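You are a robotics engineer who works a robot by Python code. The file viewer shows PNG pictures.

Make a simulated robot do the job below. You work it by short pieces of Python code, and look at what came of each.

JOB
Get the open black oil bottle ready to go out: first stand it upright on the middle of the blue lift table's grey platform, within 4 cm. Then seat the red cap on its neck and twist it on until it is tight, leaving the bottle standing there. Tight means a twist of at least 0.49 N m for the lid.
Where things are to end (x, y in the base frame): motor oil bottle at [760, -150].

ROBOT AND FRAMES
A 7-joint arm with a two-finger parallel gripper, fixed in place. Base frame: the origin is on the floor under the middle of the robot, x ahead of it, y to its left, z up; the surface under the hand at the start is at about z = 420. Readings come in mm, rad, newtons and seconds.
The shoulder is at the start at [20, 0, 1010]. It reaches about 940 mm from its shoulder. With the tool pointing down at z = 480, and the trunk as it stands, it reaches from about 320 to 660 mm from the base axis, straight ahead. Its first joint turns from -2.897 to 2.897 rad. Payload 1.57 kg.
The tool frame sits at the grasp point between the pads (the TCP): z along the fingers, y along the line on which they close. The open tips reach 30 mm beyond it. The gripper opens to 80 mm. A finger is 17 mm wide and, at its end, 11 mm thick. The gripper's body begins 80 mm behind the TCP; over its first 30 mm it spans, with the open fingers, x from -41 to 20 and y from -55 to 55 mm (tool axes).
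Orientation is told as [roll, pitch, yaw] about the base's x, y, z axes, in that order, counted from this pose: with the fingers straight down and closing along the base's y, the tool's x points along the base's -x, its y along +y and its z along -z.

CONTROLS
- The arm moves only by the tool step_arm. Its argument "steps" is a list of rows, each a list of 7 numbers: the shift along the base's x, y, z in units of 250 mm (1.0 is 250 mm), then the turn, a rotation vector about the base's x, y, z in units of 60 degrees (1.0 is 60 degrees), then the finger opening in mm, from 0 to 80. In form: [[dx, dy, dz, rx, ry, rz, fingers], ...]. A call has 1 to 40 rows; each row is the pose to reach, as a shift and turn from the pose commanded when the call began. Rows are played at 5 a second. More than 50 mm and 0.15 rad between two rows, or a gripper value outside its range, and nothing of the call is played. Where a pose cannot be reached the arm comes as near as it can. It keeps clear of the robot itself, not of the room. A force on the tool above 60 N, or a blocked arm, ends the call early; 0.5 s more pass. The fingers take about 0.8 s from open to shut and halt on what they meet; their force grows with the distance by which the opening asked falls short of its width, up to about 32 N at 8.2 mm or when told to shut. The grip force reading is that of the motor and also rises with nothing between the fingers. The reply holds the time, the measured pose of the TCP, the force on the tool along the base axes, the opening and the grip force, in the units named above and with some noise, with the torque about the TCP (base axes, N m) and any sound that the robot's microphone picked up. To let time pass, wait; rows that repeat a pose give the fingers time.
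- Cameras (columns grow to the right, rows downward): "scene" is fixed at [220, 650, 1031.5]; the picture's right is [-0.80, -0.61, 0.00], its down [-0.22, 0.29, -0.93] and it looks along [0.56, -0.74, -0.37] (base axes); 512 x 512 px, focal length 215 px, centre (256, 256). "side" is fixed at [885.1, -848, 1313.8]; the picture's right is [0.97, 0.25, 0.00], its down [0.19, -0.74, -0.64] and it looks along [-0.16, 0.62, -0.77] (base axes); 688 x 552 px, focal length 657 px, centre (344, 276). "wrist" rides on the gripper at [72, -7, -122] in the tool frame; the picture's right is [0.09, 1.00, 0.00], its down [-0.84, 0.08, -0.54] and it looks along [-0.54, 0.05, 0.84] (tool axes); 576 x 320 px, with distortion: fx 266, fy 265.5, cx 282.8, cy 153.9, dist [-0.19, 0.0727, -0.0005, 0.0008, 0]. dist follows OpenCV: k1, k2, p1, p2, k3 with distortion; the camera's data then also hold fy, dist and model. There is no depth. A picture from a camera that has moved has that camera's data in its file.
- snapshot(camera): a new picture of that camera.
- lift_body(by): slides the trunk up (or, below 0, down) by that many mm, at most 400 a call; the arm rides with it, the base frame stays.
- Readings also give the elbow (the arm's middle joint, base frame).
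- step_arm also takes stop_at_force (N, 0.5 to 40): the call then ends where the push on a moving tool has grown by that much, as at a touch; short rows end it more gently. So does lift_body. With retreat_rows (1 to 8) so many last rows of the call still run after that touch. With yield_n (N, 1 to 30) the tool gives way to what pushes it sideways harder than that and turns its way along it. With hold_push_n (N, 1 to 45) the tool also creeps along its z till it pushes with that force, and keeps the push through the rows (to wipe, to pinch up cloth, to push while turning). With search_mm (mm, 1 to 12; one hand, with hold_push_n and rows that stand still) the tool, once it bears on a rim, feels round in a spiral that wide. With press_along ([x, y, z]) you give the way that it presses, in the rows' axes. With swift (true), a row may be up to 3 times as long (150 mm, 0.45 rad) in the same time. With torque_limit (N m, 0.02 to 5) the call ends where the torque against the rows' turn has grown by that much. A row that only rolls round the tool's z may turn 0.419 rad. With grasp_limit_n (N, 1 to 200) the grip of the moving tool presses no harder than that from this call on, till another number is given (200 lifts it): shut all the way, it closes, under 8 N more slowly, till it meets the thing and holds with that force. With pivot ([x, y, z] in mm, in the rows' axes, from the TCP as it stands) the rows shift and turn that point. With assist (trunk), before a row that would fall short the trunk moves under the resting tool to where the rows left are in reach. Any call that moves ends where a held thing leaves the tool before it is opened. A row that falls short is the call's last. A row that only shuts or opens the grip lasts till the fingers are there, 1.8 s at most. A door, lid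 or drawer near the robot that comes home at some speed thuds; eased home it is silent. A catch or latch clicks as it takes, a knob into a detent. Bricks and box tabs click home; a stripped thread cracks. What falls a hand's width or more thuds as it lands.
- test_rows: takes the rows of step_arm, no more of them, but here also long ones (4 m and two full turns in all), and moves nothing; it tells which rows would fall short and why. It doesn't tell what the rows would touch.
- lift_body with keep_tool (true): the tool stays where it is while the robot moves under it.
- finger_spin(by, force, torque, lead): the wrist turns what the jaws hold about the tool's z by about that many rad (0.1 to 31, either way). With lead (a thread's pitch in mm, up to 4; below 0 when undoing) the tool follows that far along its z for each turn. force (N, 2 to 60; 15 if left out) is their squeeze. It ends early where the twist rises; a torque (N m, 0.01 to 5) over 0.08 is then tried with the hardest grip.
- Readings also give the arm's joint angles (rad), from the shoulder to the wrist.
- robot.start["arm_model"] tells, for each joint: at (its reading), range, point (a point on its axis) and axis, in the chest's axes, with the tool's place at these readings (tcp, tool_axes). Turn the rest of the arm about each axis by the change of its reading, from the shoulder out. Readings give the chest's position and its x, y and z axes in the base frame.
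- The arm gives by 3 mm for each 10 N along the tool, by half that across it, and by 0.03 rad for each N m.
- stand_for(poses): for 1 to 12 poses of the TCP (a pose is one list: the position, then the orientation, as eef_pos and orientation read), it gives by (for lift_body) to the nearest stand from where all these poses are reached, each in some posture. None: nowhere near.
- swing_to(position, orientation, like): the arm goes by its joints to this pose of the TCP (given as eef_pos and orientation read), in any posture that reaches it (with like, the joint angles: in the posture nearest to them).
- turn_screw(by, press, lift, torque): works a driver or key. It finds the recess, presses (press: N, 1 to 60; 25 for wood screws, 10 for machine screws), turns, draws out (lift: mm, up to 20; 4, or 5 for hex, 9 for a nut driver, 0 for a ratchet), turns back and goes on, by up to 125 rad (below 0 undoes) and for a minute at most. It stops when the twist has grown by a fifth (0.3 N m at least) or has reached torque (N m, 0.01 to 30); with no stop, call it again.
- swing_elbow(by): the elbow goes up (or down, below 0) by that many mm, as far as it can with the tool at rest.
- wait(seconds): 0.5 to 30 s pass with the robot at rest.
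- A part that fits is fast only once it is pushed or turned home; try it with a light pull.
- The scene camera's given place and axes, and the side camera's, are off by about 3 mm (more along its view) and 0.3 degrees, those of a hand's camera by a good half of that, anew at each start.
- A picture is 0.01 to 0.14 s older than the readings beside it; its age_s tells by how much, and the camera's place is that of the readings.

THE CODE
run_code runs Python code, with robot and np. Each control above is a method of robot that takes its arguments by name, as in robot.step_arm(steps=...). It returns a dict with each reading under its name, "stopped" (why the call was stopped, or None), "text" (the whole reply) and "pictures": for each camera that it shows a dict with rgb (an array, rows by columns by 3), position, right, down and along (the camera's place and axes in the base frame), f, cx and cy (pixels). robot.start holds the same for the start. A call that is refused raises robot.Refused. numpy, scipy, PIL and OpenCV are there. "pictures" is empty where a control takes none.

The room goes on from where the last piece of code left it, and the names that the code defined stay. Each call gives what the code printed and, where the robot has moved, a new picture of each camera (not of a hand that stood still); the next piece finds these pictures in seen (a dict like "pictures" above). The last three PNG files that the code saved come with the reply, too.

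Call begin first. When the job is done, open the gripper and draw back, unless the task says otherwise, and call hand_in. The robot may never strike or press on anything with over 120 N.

Request:
begin()

```text
The code runs in /workdir/runs/start0.
time_s: 0.0
eef_pos: [471.2, -228.9, 811.2]
orientation: [0.0, -0.002, -0.002]
contact_force: [-0.9, 1.2, -1.1]
wrist_torque: [0.01, 0.0, -0.01]
opening: 80.0
finger_force: 0.0
joint angles: [0.435, 0.653, -0.047, 1.766, 0.042, 0.721, -0.504]
elbow: [244.9, -107.1, 1277.3]
trunk travel left (down, up): [-25.0, 90.0]
chest position: [-0.3, -0.8, 1010.2]
chest axes: [[1.0, 0.0004, 0.0], [-0.0004, 1.0, 0.0], [0.0, 0.0, 1.0]]
at 0 s; pictures: scene, wrist, side
```

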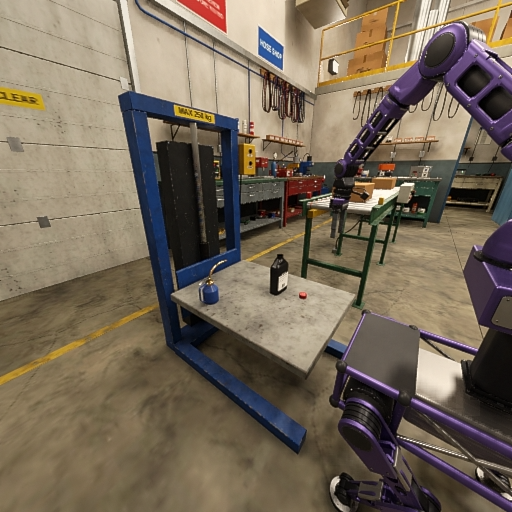

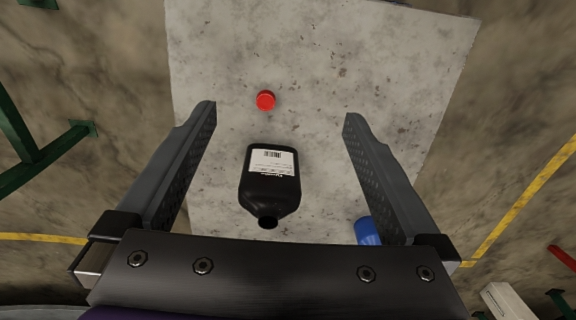

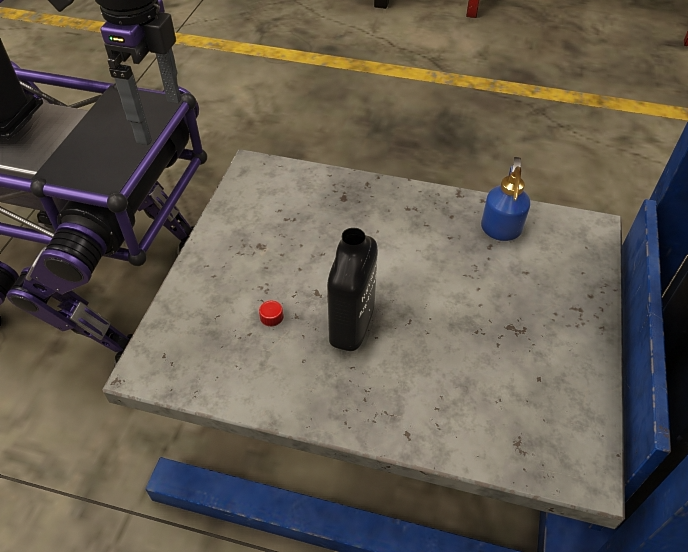

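```python
import numpy as np, cv2
from PIL import Image
s=robot.start
print({k:(v if k not in('pictures',) else None) for k,v in s.items()})
for k,p in s['pictures'].items():
    print(k,{a:(b if a!='rgb' else b.shape) for a,b in p.items()})
def crop(p,x0,y0,x1,y1,sc,name):
    im=Image.fromarray(p['rgb']).crop((x0,y0,x1,y1)).resize(((x1-x0)*sc,(y1-y0)*sc),Image.BICUBIC); im.save(name)
P0=s['pictures']
crop(P0['side'],240,200,420,370,6,'a.png')
crop(P0['wrist'],200,70,340,250,6,'b.png')
crop(P0['scene'],250,240,330,320,12,'c.png')
```

```text
{'stopped': None, 'text': 'time_s: 0.0\neef_pos: [471.2, -228.9, 811.2]\norientation: [0.0, -0.002, -0.002]\ncontact_force: [-0.9, 1.2, -1.1]\nwrist_torque: [0.01, 0.0, -0.01]\nopening: 80.0\nfinger_force: 0.0\njoint angles: [0.435, 0.653, -0.047, 1.766, 0.042, 0.721, -0.504]\nelbow: [244.9, -107.1, 1277.3]\ntrunk travel left (down, up): [-25.0, 90.0]\nchest position: [-0.3, -0.8, 1010.2]\nchest axes: [[1.0, 0.0004, 0.0], [-0.0004, 1.0, 0.0], [0.0, 0.0, 1.0]]', 'time_s': 0.0, 'eef_pos': [471.2, -228.9, 811.2], 'orientation': [0.0, -0.002, -0.002], 'contact_force': [-0.9, 1.2, -1.1], 'wrist_torque': [0.01, 0.0, -0.01], 'opening': 80.0, 'finger_force': 0.0, 'joint angles': [0.435, 0.653, -0.047, 1.766, 0.042, 0.721, -0.504], 'elbow': [244.9, -107.1, 1277.3], 'trunk travel left (down, up)': [-25.0, 90.0], 'chest position': [-0.3, -0.8, 1010.2], 'chest axes': [[1.0, 0.0004, 0.0], [-0.0004, 1.0, 0.0], [0.0, 0.0, 1.0]], 'pictures': None, 'arm_model': {'at': [0.43441, 0.65328, -0.0466, 1.7668, 0.04276, 0.72117, -0.50405], 'range': [[-2.86234, 2.86234], [-1.46608, 2.05949], [-2.56563, 2.56563], [0.03491, 2.56563], [-2.86234, 2.86234], [-2.00713, 2.00713], [-3.00197, 3.00197]], 'point': [[20.0, 0.0, -150.0], [20.0, 0.0, 0.0], [79.5, -27.6,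 85.8], [243.7, -105.6, 264.0], [332.9, -153.1, 203.8], [470.7, -229.0, 25.2], [470.8, -229.1, -44.8]], 'axis': [[0.0, 0.0, -1.0], [0.4209, 0.9071, 0.0], [0.5513, -0.2559, 0.7941], [0.4541, 0.8905, -0.0283], [0.5791, -0.3191, -0.7502], [0.4826, 0.8759, -0.0001], [0.0011, -0.0007, -1.0]], 'slides': [False, False, False, False, False, False, False], 'tcp': [471.0, -229.2, -199.8], 'tool_axes': [[-1.0, -0.0004, -0.0011], [-0.0004, 1.0, -0.0007], [0.0011, -0.0007, -1.0]]}}
scene {'position': array([ 220. ,  650. , 1031.5]), 'right': array([-0.7955, -0.606 ,  0.    ]), 'down': array([-0.2237,  0.2937, -0.9294]), 'along': array([ 0.5632, -0.7393, -0.3692]), 'f': 214.9, 'cx': 256.0, 'cy': 256.0, 'age_s': 0.077, 'rgb': (512, 512, 3)}
wrist {'position': array([ 399. , -234.4,  932. ]), 'right': array([-0.0929,  0.9957, -0.    ]), 'down': array([0.8365, 0.0781, 0.5424]), 'along': array([ 0.54  ,  0.0503, -0.8401]), 'f': 266.0, 'cx': 282.8, 'cy': 153.9, 'fy': 265.5, 'dist': array([-0.19  ,  0.0727, -0.0005,  0.0008,  0.    ]), 'model': 'radial', 'age_s': 0.098, 'rgb': (320, 576, 3)}
side {'position': array([ 885.1, -848. , 1313.8]), 'right': array([0.9673, 0.2535, 0.    ]), 'down': array([ 0.1944, -0.742 , -0.6416]), 'along': array([-0.1626,  0.6207, -0.767 ]), 'f': 656.7, 'cx': 344.0, 'cy': 276.0, 'age_s': 0.077, 'rgb': (552, 688, 3)}
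at 0 s; pictures: a.png, b.png, c.png
```

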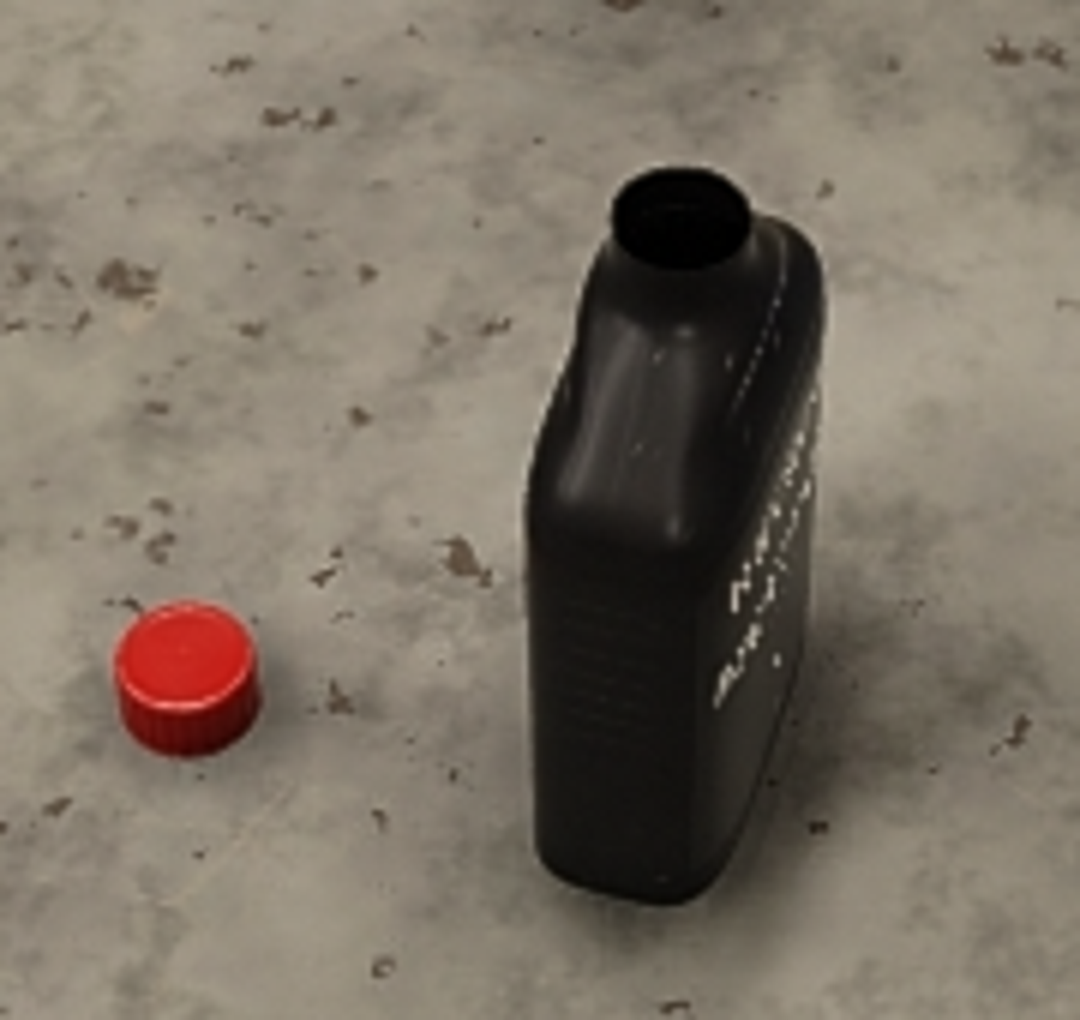

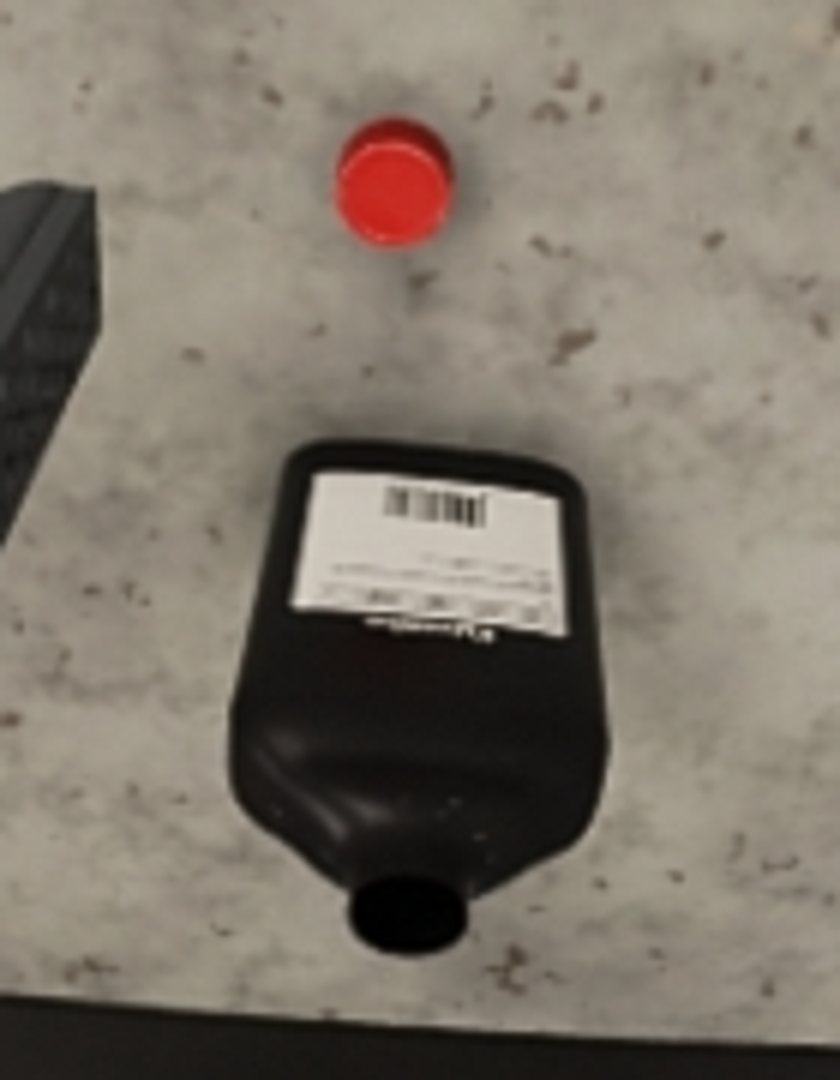

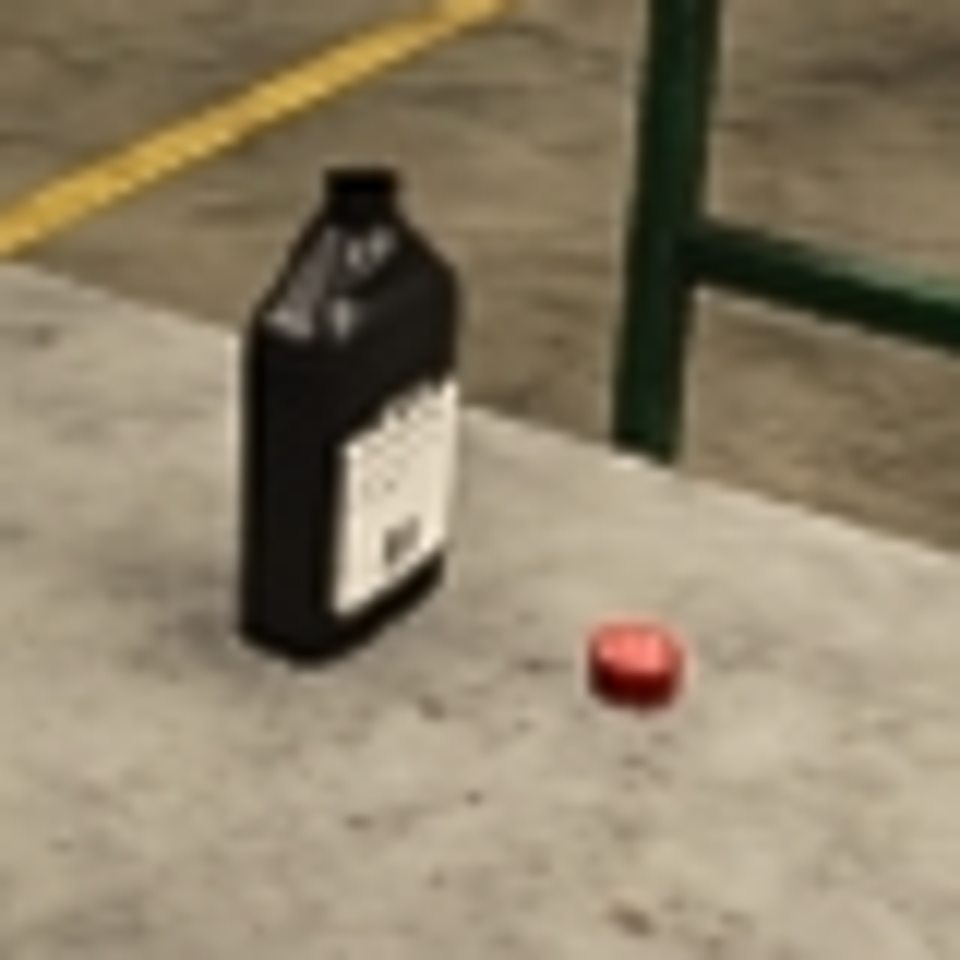

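```python
def ray(p,u,v):
    if 'dist' in p and p['dist'] is not None:
        K=np.array([[p['f'],0,p['cx']],[0,p.get('fy',p['f']),p['cy']],[0,0,1]])
        x,y=cv2.undistortPointsIter(np.array([[[u,v]]],float),K,np.array(p['dist'],float),None,None,(3,100,1e-9))[0,0]
    else:
        x=(u-p['cx'])/p['f']; y=(v-p['cy'])/p['f']
    d=np.array(p['along'])+x*np.array(p['right'])+y*np.array(p['down'])
    return np.array(p['position'],float),d/np.linalg.norm(d)
def proj(p,X):
    X=np.atleast_2d(np.array(X,float))-p['position']
    c=np.stack([X@p['right'],X@p['down'],X@p['along']],1)
    x=c[:,0]/c[:,2];y=c[:,1]/c[:,2]
    if 'dist' in p and p['dist'] is not None:
        k1,k2,p1,p2,k3=p['dist'];r2=x*x+y*y;g=1+k1*r2+k2*r2**2+k3*r2**3
        x,y=x*g+2*p1*x*y+p2*(r2+2*x*x),y*g+p1*(r2+2*y*y)+2*p2*x*y
    return np.stack([p['cx']+p['f']*x,p['cy']+p.get('fy',p['f'])*y],1)
def tri(obs):
    A=np.zeros((3,3));b=np.zeros(3);R=[]
    for p,u,v in obs:
        o,d=ray(p,u,v);M=np.eye(3)-np.outer(d,d);A+=M;b+=M@o;R.append((o,M))
    X=np.linalg.solve(A,b)
    return X.round(1),[round(float(np.linalg.norm(M@(X-o))),1) for o,M in R]
def onz(p,u,v,z):
    o,d=ray(p,u,v);return (o+d*(z-o[2])/d[2]).round(1)
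sd,wr,sc=P0['side'],P0['wrist'],P0['scene']
print('neck',tri([(sd,240+682/6,200+218/6),(wr,200+408/6,70+914/6),(sc,250+362/12,240+175/12)]))
print('cap',tri([(sd,240+186/6,200+654/6),(wr,200+394/6,70+194/6),(sc,250+636/12,240+645/12)]))
print('corners')
for uv in [(239,150),(621,216),(624,517),(103,391)]: print(onz(sd,*uv,420))
print('c1',tri([(sd,239,150),(sc,307,373)]))
print('c2',tri([(sd,103,391),(sc,356,294)]))
print('oilcan',onz(sd,503,226,420))
for uv in [(535,860),(600,895),(680,905),(720,875),(805,660)]: print(onz(sd,240+uv[0]/6,200+uv[1]/6,420))
for uv in [(290,455),(330,440),(550,455),(583,480)]: print(onz(wr,200+uv[0]/6,70+uv[1]/6,420))
```

```text
neck (array([ 733.5, -226.8,  634.6]), [3.4, 6.3, 3.8])
cap (array([ 600.5, -247.9,  447.2]), [2.9, 5.5, 2.9])
corners
[392.9 155.  420. ]
[1172.3  155.6  420. ]
[1171.5 -441.   420. ]
[ 393.6 -443.7  420. ]
c1 (array([395.4, 149.1, 425.1]), [0.4, 0.4])
c2 (array([ 395.4, -447.1,  426.7]), [1.8, 1.8])
oilcan [955.8  71.2 420. ]
[ 708.5 -269.6  420. ]
[ 728.6 -276.1  420. ]
[ 750.3 -273.8  420. ]
[ 758.4 -261.6  420. ]
[ 764.4 -184.6  420. ]
[ 713.7 -283.2  420. ]
[ 705.8 -268.4  420. ]
[ 704.7 -185.9  420. ]
[ 714.6 -172.2  420. ]
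at 0 s; pictures: none, as the robot has not moved
```

```python
from scipy.spatial.transform import Rotation as Rot
R0=np.diag([-1.,1,-1])
def Rof(o): return Rot.from_euler('xyz',o).as_matrix()@R0
def ori(R): return Rot.from_matrix(R@R0).as_euler('xyz')
D=np.radians
last=robot.start
def brief(r):
    print({k:r[k] for k in r if k not in('text','pictures','chest axes','chest position','arm_model')})
for th in (0,20,30,35,40):
    out=[]
    for yaw in (-70,-55,-40,-11,20,35,50):
        o=[0,-D(th),D(yaw)]
        zt=Rof(o)[:,2]
        p=np.array([762,-150,635.])-zt*20
        try:
            r=robot.stand_for(poses=[list(map(float,p))+list(map(float,o))])
            out.append((yaw,r.get('by')))
        except robot.Refused as e: out.append((yaw,str(e)[:40]))
    print(th,out)
print(r['text'])
```

```text
0 [(-70, None), (-55, None), (-40, None), (-11, None), (20, None), (35, None), (50, None)]
20 [(-70, None), (-55, None), (-40, None), (-11, None), (20, None), (35, None), (50, None)]
30 [(-70, None), (-55, None), (-40, 0.0), (-11, 0.0), (20, 0.0), (35, None), (50, None)]
35 [(-70, None), (-55, None), (-40, 0.0), (-11, 0.0), (20, 0.0), (35, None), (50, None)]
40 [(-70, None), (-55, None), (-40, 0.0), (-11, 0.0), (20, 0.0), (35, None), (50, None)]
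by: None
at 0 s; pictures: scene, wrist, side
```

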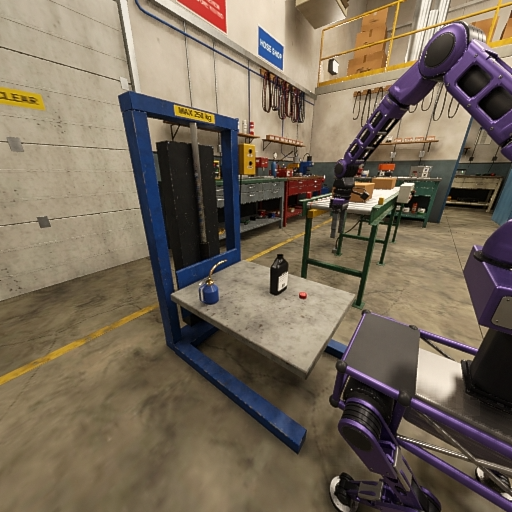

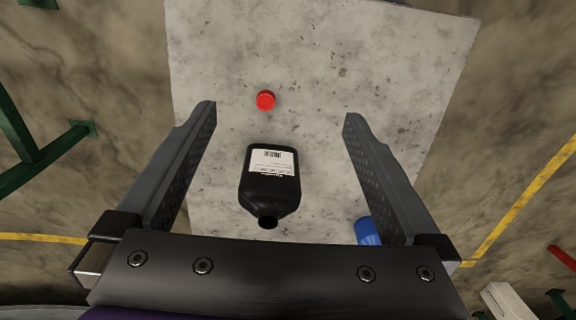

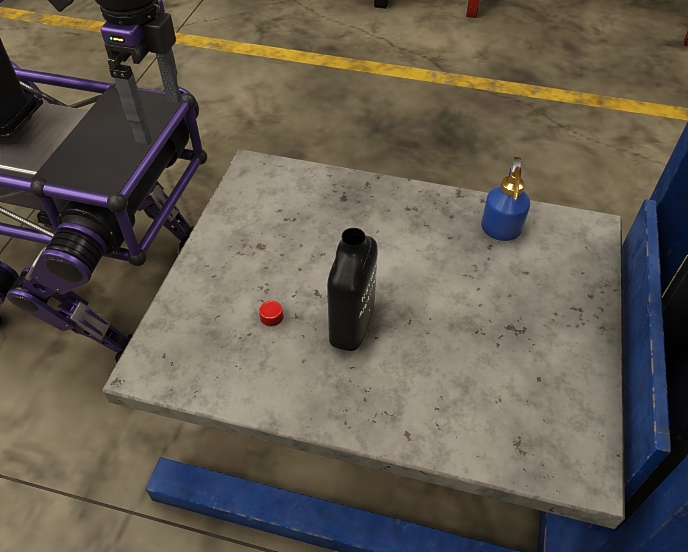

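```python
cmd={'p':np.array(robot.start['eef_pos'],float),'R':Rof(robot.start['orientation']),'g':80.}
def rows_to(p,R,g=None,vmm=25,vr=0.08,hold=1,frm=None):
    p0,R0_=(cmd['p'],cmd['R']) if frm is None else frm
    dp=np.array(p,float)-p0; rv=Rot.from_matrix(R@R0_.T).as_rotvec()
    n=int(max(1,np.ceil(np.linalg.norm(dp)/vmm),np.ceil(np.linalg.norm(rv)/vr)))
    g=cmd['g'] if g is None else g
    rows=[]
    for i in range(1,n+1):
        t=i/n
        rows.append([*map(float,dp*t/250),*map(float,rv*t/D(60)),float(g)])
    return rows+[rows[-1]]*hold
def show(r):
    print('t',r['time_s'],'pos',r['eef_pos'],'ori',np.degrees(r['orientation']).round(2),'F',r['contact_force'],'T',r['wrist_torque'],'open',r['opening'],'ff',r['finger_force'],'stop',r['stopped'])
    ex=[k for k in r if k not in('stopped','text','time_s','eef_pos','orientation','contact_force','wrist_torque','opening','finger_force','joint angles','elbow','trunk travel left (down, up)','chest position','chest axes','pictures')]
    if ex: print({k:r[k] for k in ex})
def go(p,o=None,g=None,vmm=25,vr=0.08,hold=1,quiet=False,**kw):
    global last
    R=cmd['R'] if o is None else Rof(o)
    rows=rows_to(p,R,g,vmm,vr,hold)
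    r=robot.step_arm(steps=rows,**kw); last=r
    if r['stopped'] is None:
        cmd['p']=np.array(p,float);cmd['R']=R
    else:
        cmd['p']=np.array(r['eef_pos'],float);cmd['R']=Rof(r['orientation'])
    if g is not None: cmd['g']=g
    if not quiet: show(r)
    return r
def O(th,yaw): return [0,-D(th),D(yaw)]
print(robot.test_rows(steps=rows_to([600,-215,740],Rof(O(35,-10))))['text'])
r=go([600,-215,740],O(35,-10)); print(r['text'])
```

```text
every row is in reach
t 2.2 pos [599.9, -215.3, 739.7] ori [  0.   -35.01 -10.2 ] F [0.5, -0.2, 0.2] T [-0.01, 0.02, -0.02] open 80.0 ff 0.0 stop None
{"joints allow a turn about the tool's z of": [5.585, -5.061]}
time_s: 2.2
eef_pos: [599.9, -215.3, 739.7]
orientation: [0.0, -0.611, -0.178]
contact_force: [0.5, -0.2, 0.2]
wrist_torque: [-0.01, 0.02, -0.02]
opening: 80.0
finger_force: 0.0
joint angles: [0.611, 0.885, 0.267, 1.796, 0.208, -0.11, -0.536]
elbow: [268.5, -165.9, 1214.2]
joints allow a turn about the tool's z of: [5.585, -5.061]
trunk travel left (down, up): [-25.0, 90.0]
chest position: [-0.3, -0.9, 1010.2]
chest axes: [[1.0, 0.0, 0.0], [0.0, 1.0, 0.0001], [0.0, -0.0001, 1.0]]
at 2 s; pictures: scene, wrist, side
```

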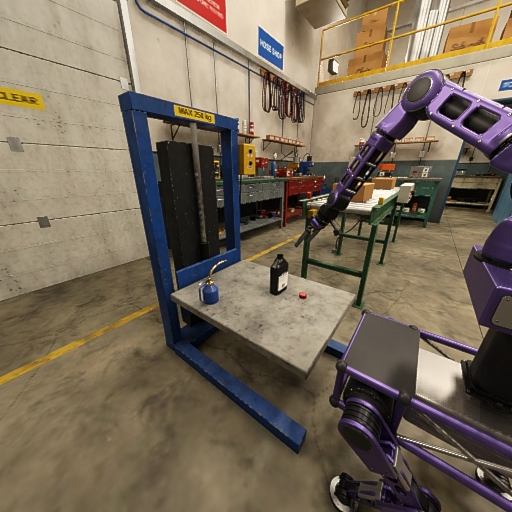

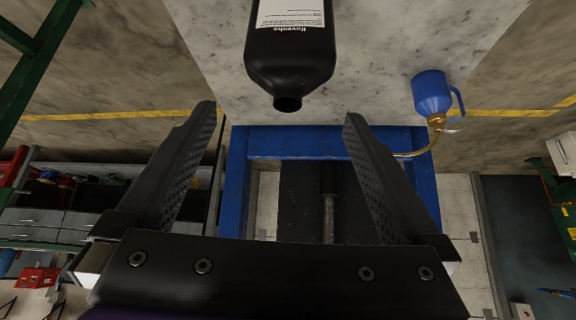

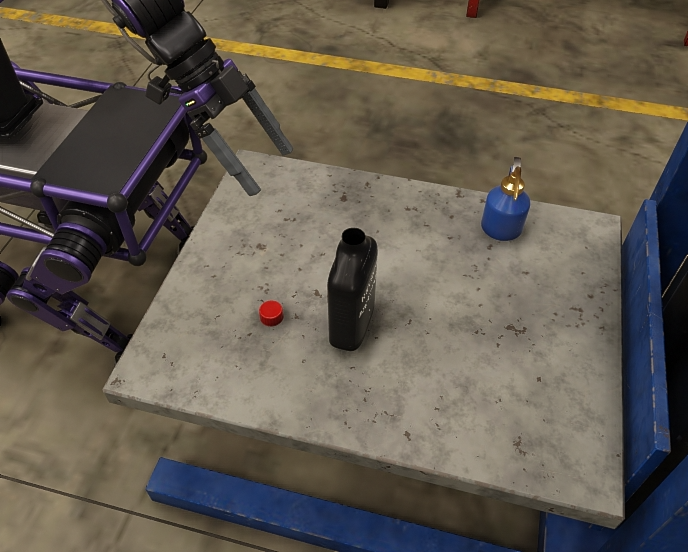

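```python
V=[seen['wrist']]
def snap(c='wrist'):
    return robot.snapshot(camera=c)['pictures'][c]
N=np.array([733.5,-226.8,635])
def viewpose(th,yaw,back,up=0):
    o=O(th,yaw); return N-Rof(o)[:,2]*back+np.array([0,0,up]),o
for th,yaw,back in [(35,-45,85),(35,10,85),(55,-10,85)]:
    p,o=viewpose(th,yaw,back)
    t=robot.test_rows(steps=rows_to(p,Rof(o)))['text']; print(t)
    go(p,o,hold=3); V.append(snap())
ims=[]
for v in V:
    u,w=proj(v,N)[0]; print(u,w)
    x0,y0=int(u)-60,int(w)-60
    a=np.array(Image.fromarray(v['rgb']).crop((x0,y0,x0+120,y0+100)).resize((720,600),Image.BICUBIC)).astype(float)
    ims.append((255*(a/255)**0.6).astype(np.uint8))
Image.fromarray(np.vstack([np.hstack(ims[:2]),np.hstack(ims[2:])])).save('a.png')
```

```text
every row is in reach
t 4.5 pos [699.6, -191.2, 703.8] ori [ -0.06 -34.84 -44.63] F [0.1, 0.9, -0.4] T [0.01, 0.0, 0.02] open 80.0 ff 0.0 stop None
{'mean force': [0.32, -0.09, 0.16], "joints allow a turn about the tool's z of": [2.967, -4.538]}
every row is in reach
t 7.6 pos [684.8, -235.2, 703.0] ori [ -0.4  -34.84  10.31] F [1.1, -0.3, -1.5] T [0.04, 0.02, -0.01] open 80.0 ff 0.1 stop None
{'mean force': [0.03, 0.03, 0.02], "joints allow a turn about the tool's z of": [4.712, -2.967]}
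every row is in reach
t 9.7 pos [664.9, -216.5, 683.0] ori [ -0.34 -54.89  -9.51] F [-0.3, 0.0, 0.0] T [0.0, 0.0, -0.01] open 80.0 ff 0.0 stop None
{'mean force': [0.37, 0.16, -0.15], "joints allow a turn about the tool's z of": [5.236, -4.887]}
288.46236239628007 110.25665633998935
280.97153752226393 92.94833409696247
282.8382730527878 91.49057309427974
282.65060102581316 91.64710055036488
at 10 s; pictures: scene, wrist, side, a.png
```

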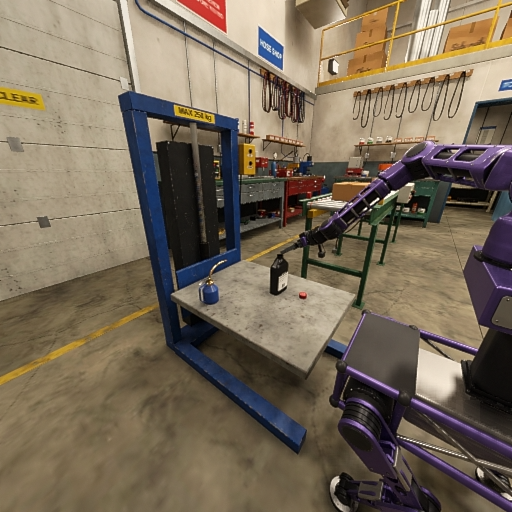

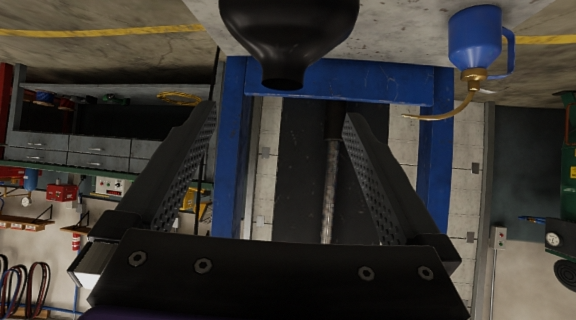

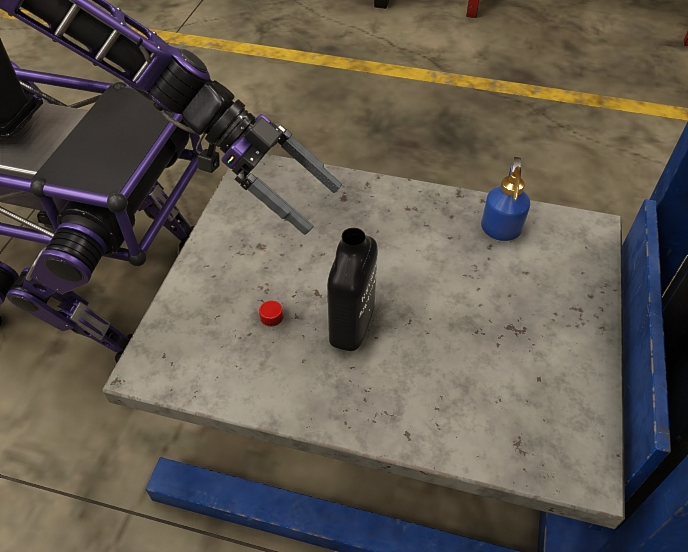

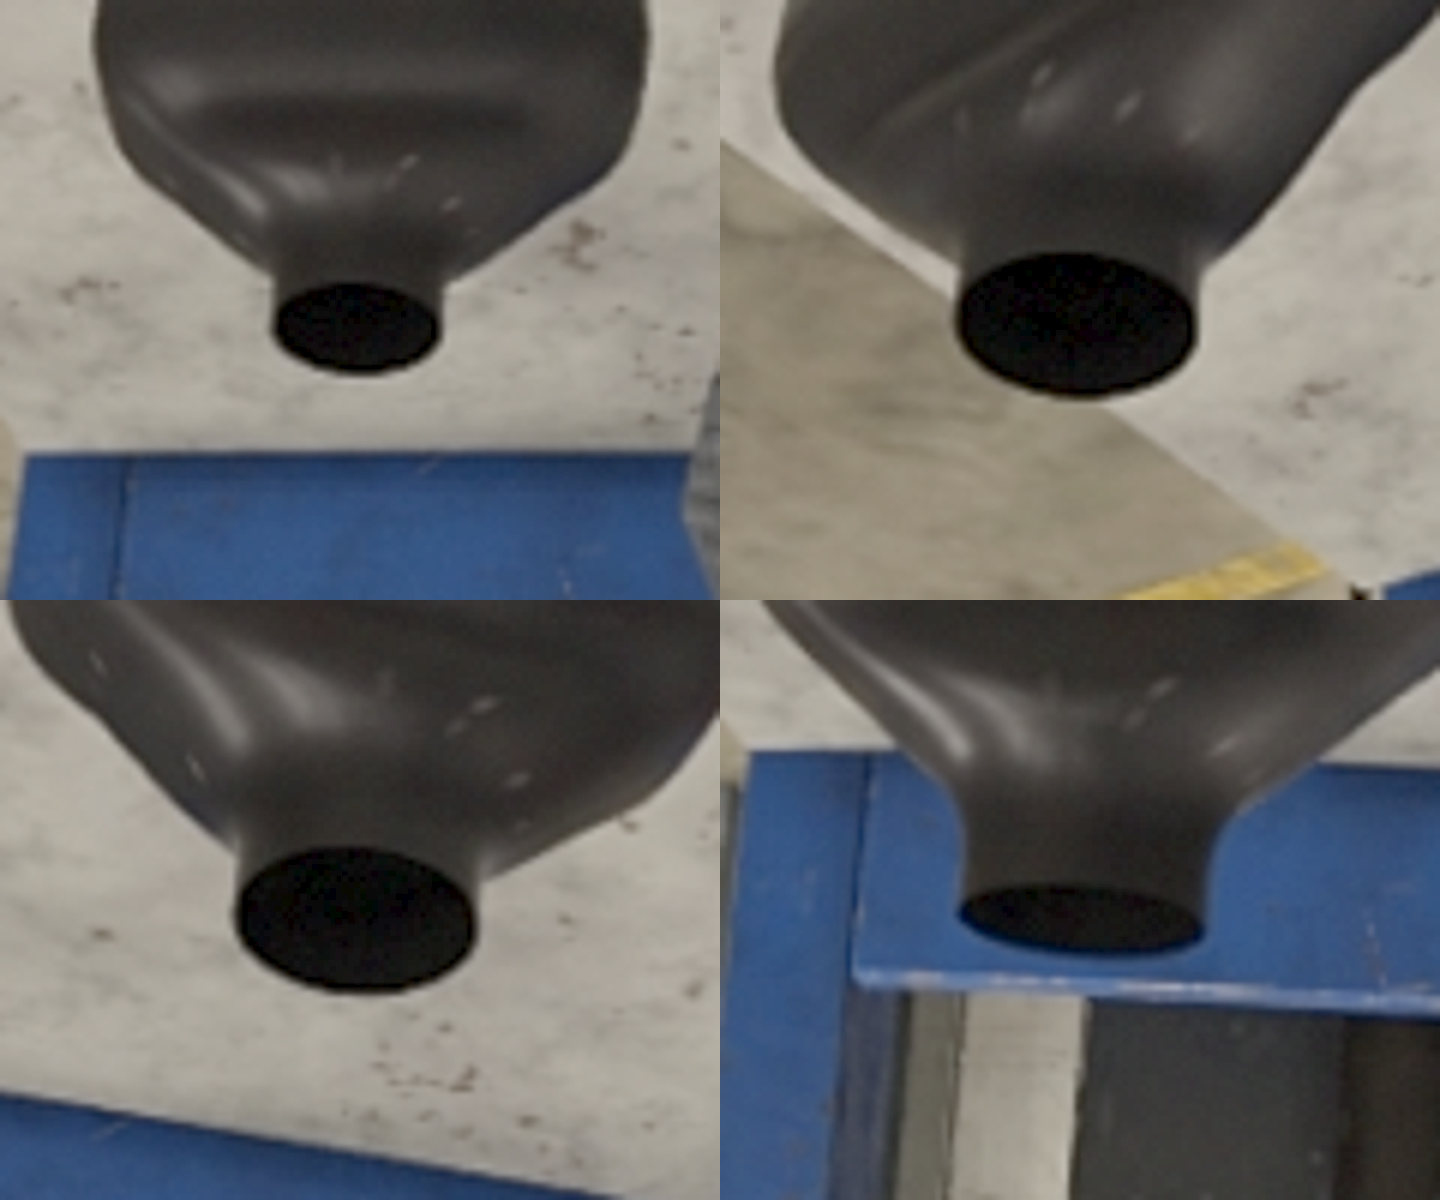

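```python
from scipy.optimize import least_squares
org=[(228,50,0,0),(220,32,720,0),(222,31,0,600),(222,31,720,600)]
pts=[[(274,328),(442,328),(358,282),(358,375)],[(956,320),(1198,328),(1075,252),(1080,398)],[(236,915),(478,925),(355,847),(358,994)],[(958,913),(1205,930),(1083,885),(1080,955)]]
uv=[[(o[0]+(a-o[2])/6,o[1]+(b-o[3])/6) for a,b in P] for o,P in zip(org,pts)]
def circ(c,r,n=720):
    t=np.linspace(0,2*np.pi,n); return np.array(c)+r*np.stack([np.cos(t),np.sin(t),0*t],1)
def fitcirc(views,uvs,x0):
    def res(x):
        out=[]
        for v,U in zip(views,uvs):
            q=proj(v,circ(x[:3],x[3],3000)); c=proj(v,x[:3])[0]
            for u in U:
                d=np.linalg.norm(q-u,axis=1); i=d.argmin()
                out.append(d[i]*np.sign(np.linalg.norm(np.array(u)-c)-np.linalg.norm(q[i]-c)))
        return out
    s=least_squares(res,x0,diff_step=1e-4); return s.x.round(2),np.round(s.fun,2)
print(tri([(v,*np.mean(U,0)) for v,U in zip(V,uv)]))
x,f=fitcirc(V,uv,[736,-227,630,16]);print(x,f)
N=x[:3]
# profile in view 3: intersect with the vertical plane through the axis facing the camera
v=V[3]; n=N-v['position']; n[2]=0;n/=np.linalg.norm(n); side=np.cross([0,0,1],n)
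for a,b in [(958,913),(965,850),(958,800),(935,768),(850,690),(765,602),(1205,930),(1212,860),(1235,808),(1310,765),(1438,668)]:
    o,d=ray(v,222+(a-720)/6,31+(b-600)/6); X=o+d*((N-o)@n)/(d@n); print(round((X-N)@side,1),round(X[2]-N[2],1))
print('neck w/ start wrist & side', proj(wr,N),(200+408/6,70+914/6),proj(sd,N),(240+682/6,200+218/6))
```

```text
(array([ 732.5, -228. ,  628.6]), [0.5, 0.4, 0.6, 0.7])
[ 732.79 -227.99  629.19   16.54] [-0.25 -0.02  0.61 -0.56  0.32 -0.15  0.34 -0.3   0.47 -0.74 -0.47  0.17
 -0.22  0.8  -0.61  0.02]
-16.3 0.3
-16.1 -8.7
-17.7 -15.8
-21.3 -20.2
-34.2 -30.8
-47.7 -43.4
17.2 -0.3
17.5 -10.3
20.2 -18.1
30.2 -25.5
47.6 -42.3
neck w/ start wrist & side [[267.96549022 223.3903236 ]] (268.0, 222.33333333333334) [[350.915517   240.58259085]] (353.6666666666667, 236.33333333333334)
at 10 s; pictures: none, as the robot has not moved
```

```python
def fwd(yaw): return np.array([np.cos(D(yaw)),np.sin(D(yaw)),0])
def tcp_for(C,th,yaw,a,dz):
    # tip centre a mm past the axis, dz above C
    return np.array(C,float)+a*fwd(yaw)+np.array([0,0,dz])-30*Rof(O(th,yaw))[:,2]
def settle(p,o,n=2,tol=0.35,**kw):
    # go, then trim so that the measured pose matches
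    r=go(p,o,hold=2,quiet=True,**kw)
    for i in range(n):
        if r['stopped']: break
        e=np.array(p)-r['eef_pos']; Re=Rof(o)@Rof(r['orientation']).T
        if np.linalg.norm(e)<tol and np.linalg.norm(Rot.from_matrix(Re).as_rotvec())<0.003: break
        r=go(cmd['p']+e,ori(Re@cmd['R']),hold=2,quiet=True,**kw)
    show(r); return r
pg=tcp_for(N,45,-12,8,-9); print(pg)
tg=tcp_for([763,-150,N[2]],45,-12,8,-9)
print(robot.stand_for(poses=[list(map(float,p))+O(45,-12) for p in (pg,pg+[0,0,25],tg,tg+[0,0,25])])['text'])
go(pg+np.array([-25,5,30]),O(45,-12))
r=settle(pg,O(45,-12),vmm=8)
w=snap()
Rm=Rof(r['orientation'])
for sx in(-8.5,8.5):
    for sy in(-40,40): print(proj(w,np.array(r['eef_pos'])+Rm@np.array([sx,sy,30])))
print(proj(w,N))
crop(w,180,60,400,200,5,'a.png')
```

```text
[ 719.86553676 -225.24282053  641.40320344]
by: 0.0
t 10.8 pos [696.2, -221.2, 669.9] ori [ -0.23 -45.03 -11.69] F [0.3, 0.0, 0.2] T [0.01, 0.01, 0.02] open 80.0 ff 0.0 stop None
{"joints allow a turn about the tool's z of": [5.411, -5.061]}
t 13.7 pos [718.9, -223.2, 640.5] ori [  0.17 -44.86 -12.38] F [-0.5, 0.4, 0.0] T [0.0, 0.02, 0.0] open 80.0 ff 0.2 stop None
{'mean force': [0.15, 0.52, 0.04], "joints allow a turn about the tool's z of": [5.411, -5.236]}
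[[218.46374695 125.97367864]]
[[341.67928183 135.82649574]]
[[217.69142522 101.17699413]]
[[347.12899887 112.0414125 ]]
[[278.45104862 130.51702028]]
at 14 s; pictures: scene, wrist, side, a.png
```

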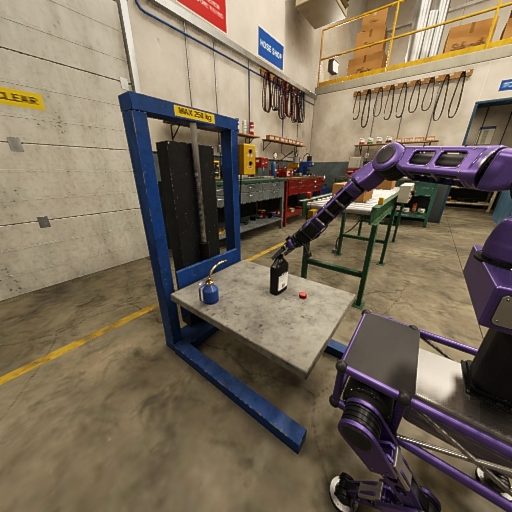

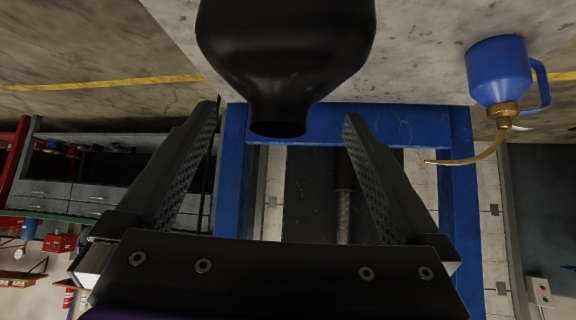

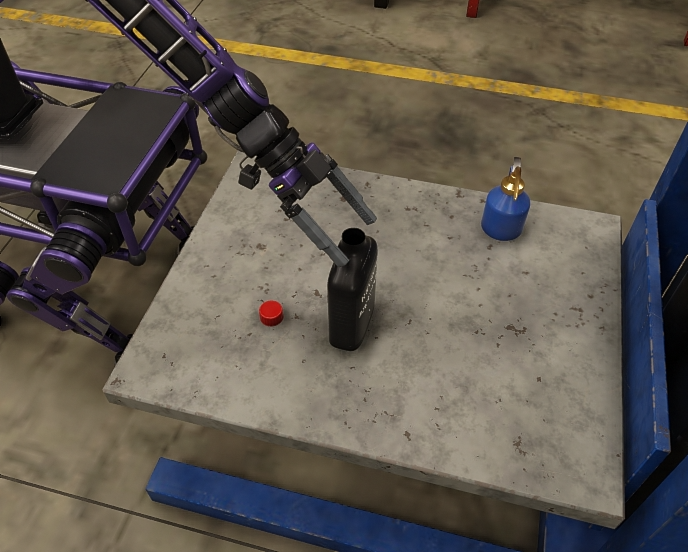

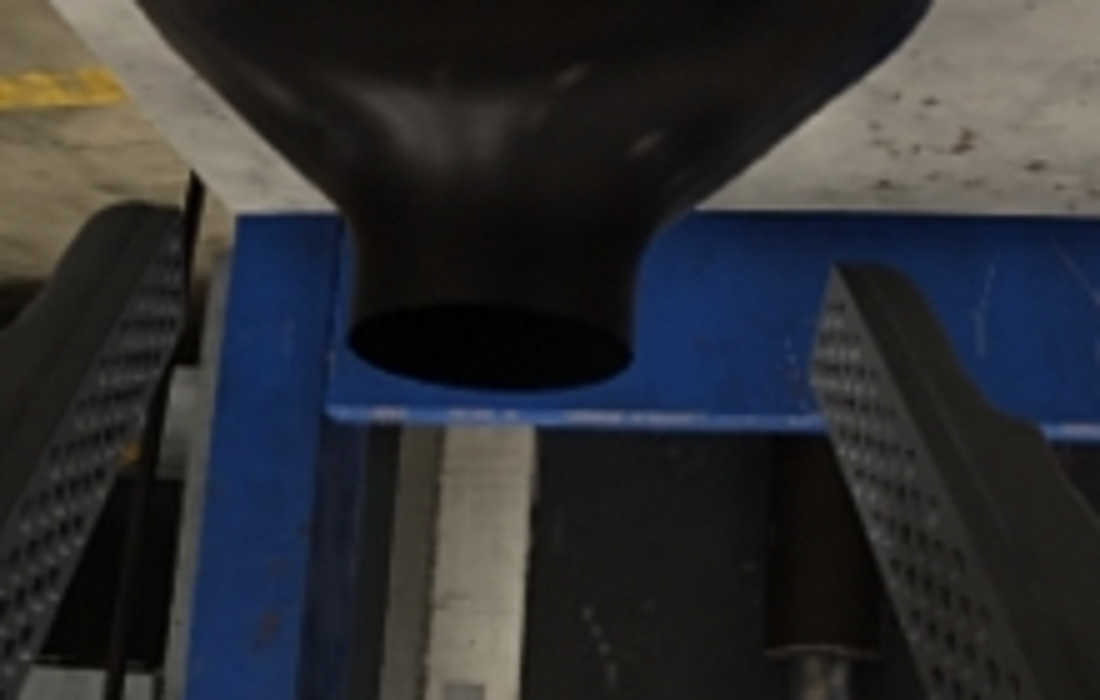

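```python
print('cmd',cmd['p'],np.degrees(ori(cmd['R'])))
r=robot.wait(seconds=0.5);show(r)
for i in range(4):
    e=pg-r['eef_pos']
    r=go(cmd['p']+0.5*e,None,hold=3); print('  cmd',cmd['p'].round(2), r['joint angles'],r['chest position'])
```

```text
cmd [ 720.39661028 -223.5284616   642.40961031] [  0.45203043 -44.69895296 -12.79016608]
t 14.2 pos [718.9, -223.5, 640.6] ori [  0.17 -44.86 -12.38] F [-0.3, -0.1, 0.6] T [-0.01, 0.03, -0.01] open 80.0 ff 0.1 stop None
{'mean force': [-0.23, -0.09, 0.58]}
t 15.1 pos [720.4, -224.4, 640.1] ori [  0.17 -44.86 -12.38] F [-0.5, 0.2, 0.4] T [0.02, -0.01, 0.04] open 80.0 ff 0.1 stop None
{'mean force': [0.2, -0.13, -0.23], "joints allow a turn about the tool's z of": [5.411, -5.236]}
  cmd [ 720.88 -224.4   642.81] [0.62, 1.36, 0.468, 1.265, 0.564, -0.237, -1.077] [-0.3, -0.8, 1010.1]
t 16.0 pos [718.8, -224.4, 642.9] ori [  0.17 -44.86 -12.38] F [-0.4, 1.1, 0.5] T [0.02, -0.01, -0.02] open 80.0 ff 0.0 stop None
{'mean force': [0.17, 0.12, 0.0], "joints allow a turn about the tool's z of": [5.411, -5.236]}
  cmd [ 720.61 -224.82  643.46] [0.623, 1.356, 0.469, 1.271, 0.562, -0.239, -1.075] [-0.3, -0.8, 1010.1]
t 16.9 pos [720.8, -224.9, 641.3] ori [  0.17 -44.86 -12.38] F [0.4, 0.0, 0.3] T [0.01, -0.02, 0.01] open 80.0 ff 0.1 stop None
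{'mean force': [0.11, 0.05, -0.34], "joints allow a turn about the tool's z of": [5.411, -5.236]}
  cmd [ 721.14 -225.24  642.71] [0.623, 1.36, 0.471, 1.269, 0.56, -0.239, -1.075] [-0.3, -0.8, 1010.1]
t 17.8 pos [720.9, -226.0, 642.3] ori [  0.17 -44.86 -12.38] F [-0.5, 0.7, 0.4] T [-0.01, 0.01, 0.02] open 80.0 ff 0.0 stop None
{'mean force': [-0.17, 0.1, -0.16], "joints allow a turn about the tool's z of": [5.411, -5.236]}
  cmd [ 720.68 -225.41  642.77] [0.621, 1.358, 0.468, 1.265, 0.564, -0.236, -1.075] [-0.3, -0.8, 1010.1]
at 18 s; pictures: scene, wrist, side
```

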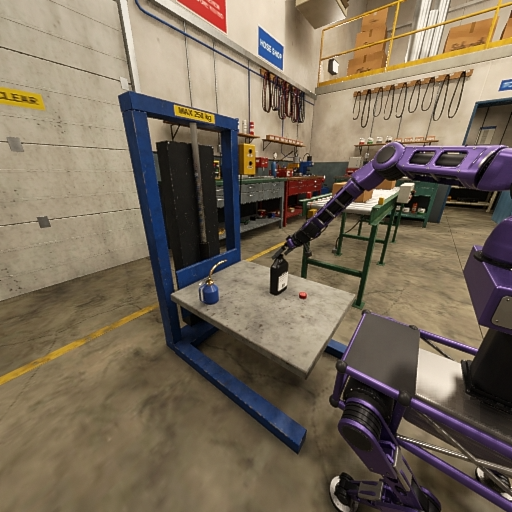

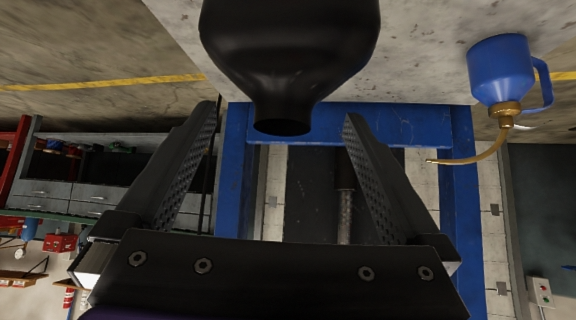

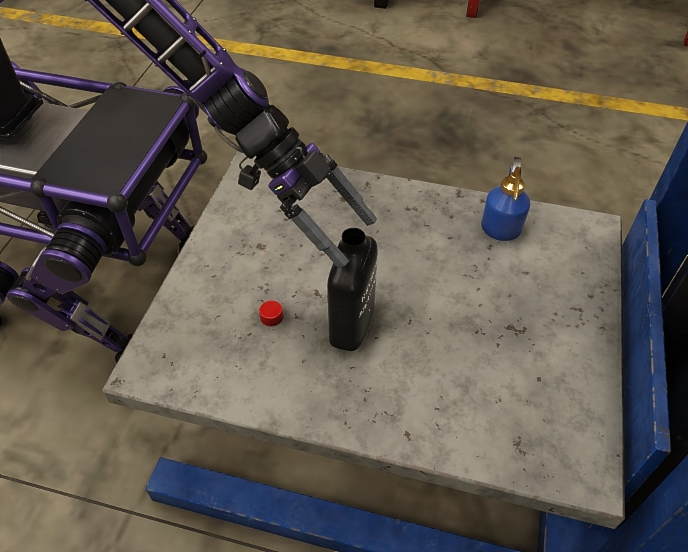

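```python
r=go(cmd['p'],None,g=44,hold=3)
r=go(cmd['p'],None,g=36,hold=3)
r=go(cmd['p'],None,g=31,hold=3)
r=go(cmd['p'],None,g=0,hold=4)
w=snap();crop(w,180,60,400,200,5,'a.png')
crop(snap('side'),290,180,410,370,5,'b.png')
```

```text
t 19.6 pos [720.9, -226.0, 642.3] ori [  0.17 -44.86 -12.38] F [0.0, -0.1, 0.1] T [-0.01, -0.02, -0.01] open 44.0 ff 0.0 stop None
{'mean force': [-0.09, 0.24, 0.06], "joints allow a turn about the tool's z of": [5.411, -5.236]}
t 20.8 pos [720.9, -225.7, 642.4] ori [  0.29 -44.86 -12.38] F [1.2, 0.5, 0.1] T [0.04, -0.01, 0.0] open 37.3 ff 4.1 stop None
{'mean force': [0.15, 0.52, 0.12], "joints allow a turn about the tool's z of": [5.411, -5.236]}
t 22.0 pos [719.5, -226.2, 642.8] ori [  0.29 -44.86 -12.38] F [-0.1, 1.6, -0.3] T [0.02, 0.0, -0.01] open 37.0 ff 21.2 stop None
{'mean force': [0.46, 1.04, 0.46], "joints allow a turn about the tool's z of": [5.411, -5.236]}
t 23.2 pos [719.6, -226.0, 642.7] ori [  0.29 -44.86 -12.26] F [0.2, 0.8, -0.3] T [0.0, 0.02, 0.02] open 36.6 ff 31.2 stop None
{'mean force': [0.63, 0.9, 0.22], "joints allow a turn about the tool's z of": [5.411, -5.236]}
at 23 s; pictures: scene, wrist, side, a.png, b.png
```

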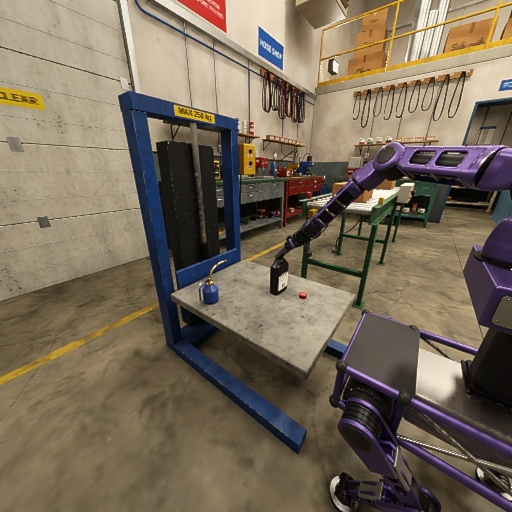

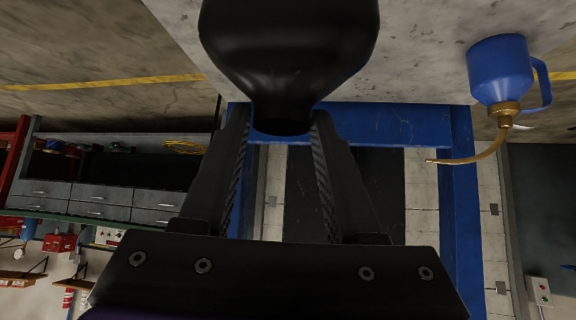

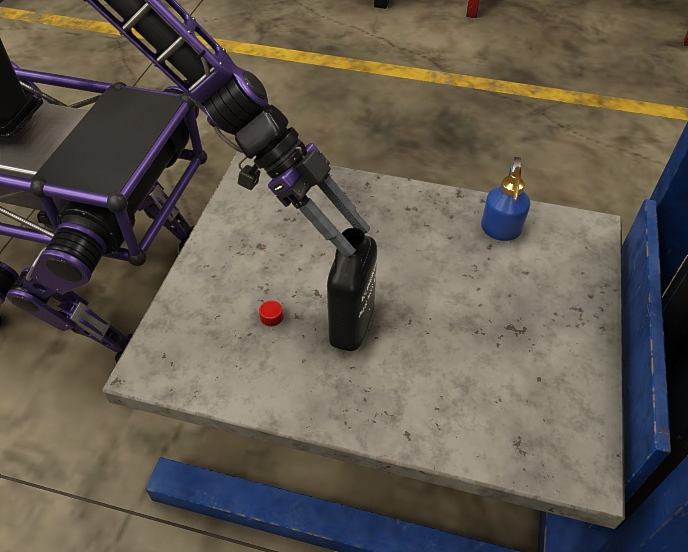

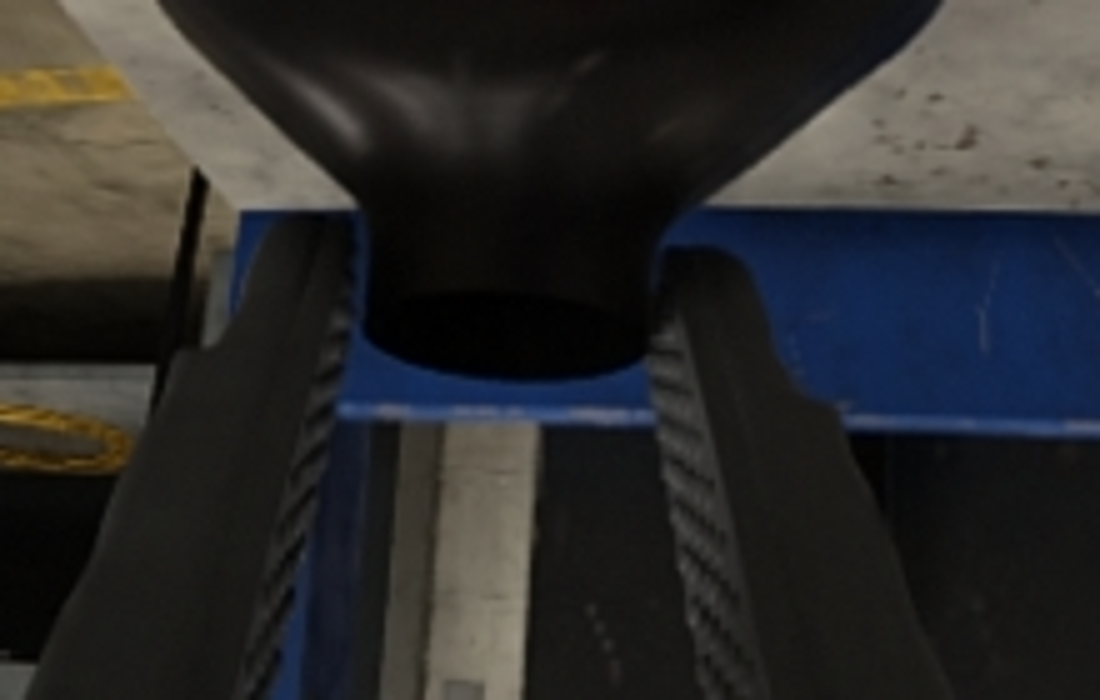

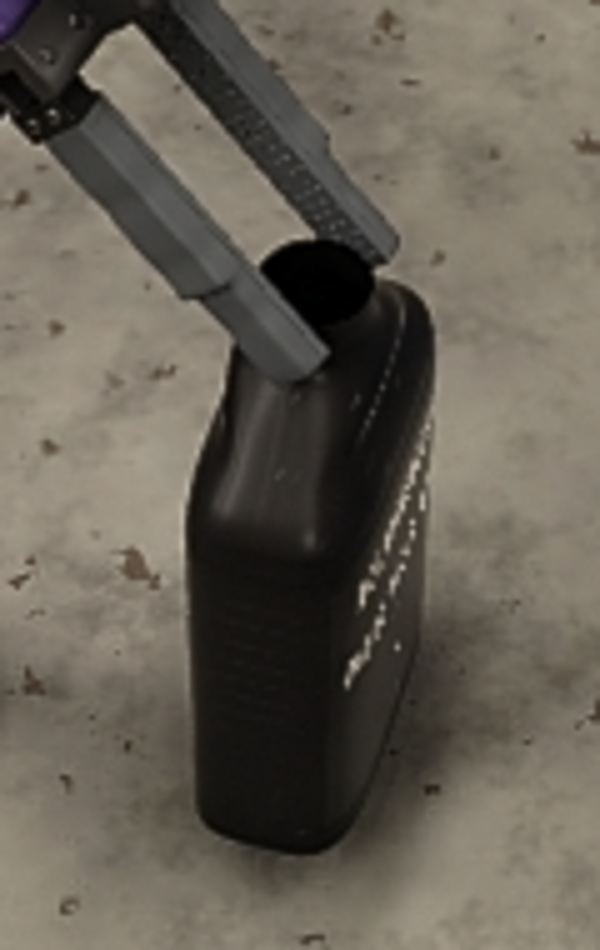

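```python
pick=cmd['p'].copy()
for dz in (2,4,7):
    r=go(pick+[0,0,dz],None,vmm=2,hold=4)
r=robot.wait(seconds=1);show(r)
w=snap();crop(w,180,60,400,200,5,'a.png')
crop(snap('side'),290,180,410,370,5,'b.png')
```

```text
t 24.3 pos [719.8, -225.8, 643.1] ori [  0.23 -44.58 -12.49] F [0.7, 0.7, -1.1] T [0.02, 0.0, 0.02] open 36.4 ff 30.4 stop None
{'mean force': [0.07, 0.88, -1.43], "joints allow a turn about the tool's z of": [5.411, -5.236]}
t 25.4 pos [720.7, -226.3, 645.7] ori [  0.17 -44.58 -12.49] F [-0.3, -0.1, -0.1] T [0.01, 0.02, -0.02] open 34.7 ff 30.9 stop None
{'mean force': [-0.16, 0.11, -1.28], "joints allow a turn about the tool's z of": [5.411, -5.236]}
t 26.7 pos [720.2, -224.8, 648.3] ori [  0.   -44.52 -12.26] F [0.3, 0.2, -2.0] T [-0.12, 0.01, -0.02] open 33.4 ff 26.6 stop None
{'mean force': [0.16, -0.37, -2.36], "joints allow a turn about the tool's z of": [5.411, -5.236]}
t 27.7 pos [720.2, -224.7, 648.3] ori [  0.   -44.52 -12.26] F [-0.3, -0.3, -3.2] T [-0.13, 0.02, -0.01] open 33.4 ff 27.2 stop None
{'mean force': [0.24, -0.93, -2.87]}
at 28 s; pictures: scene, wrist, side, a.png, b.png
```

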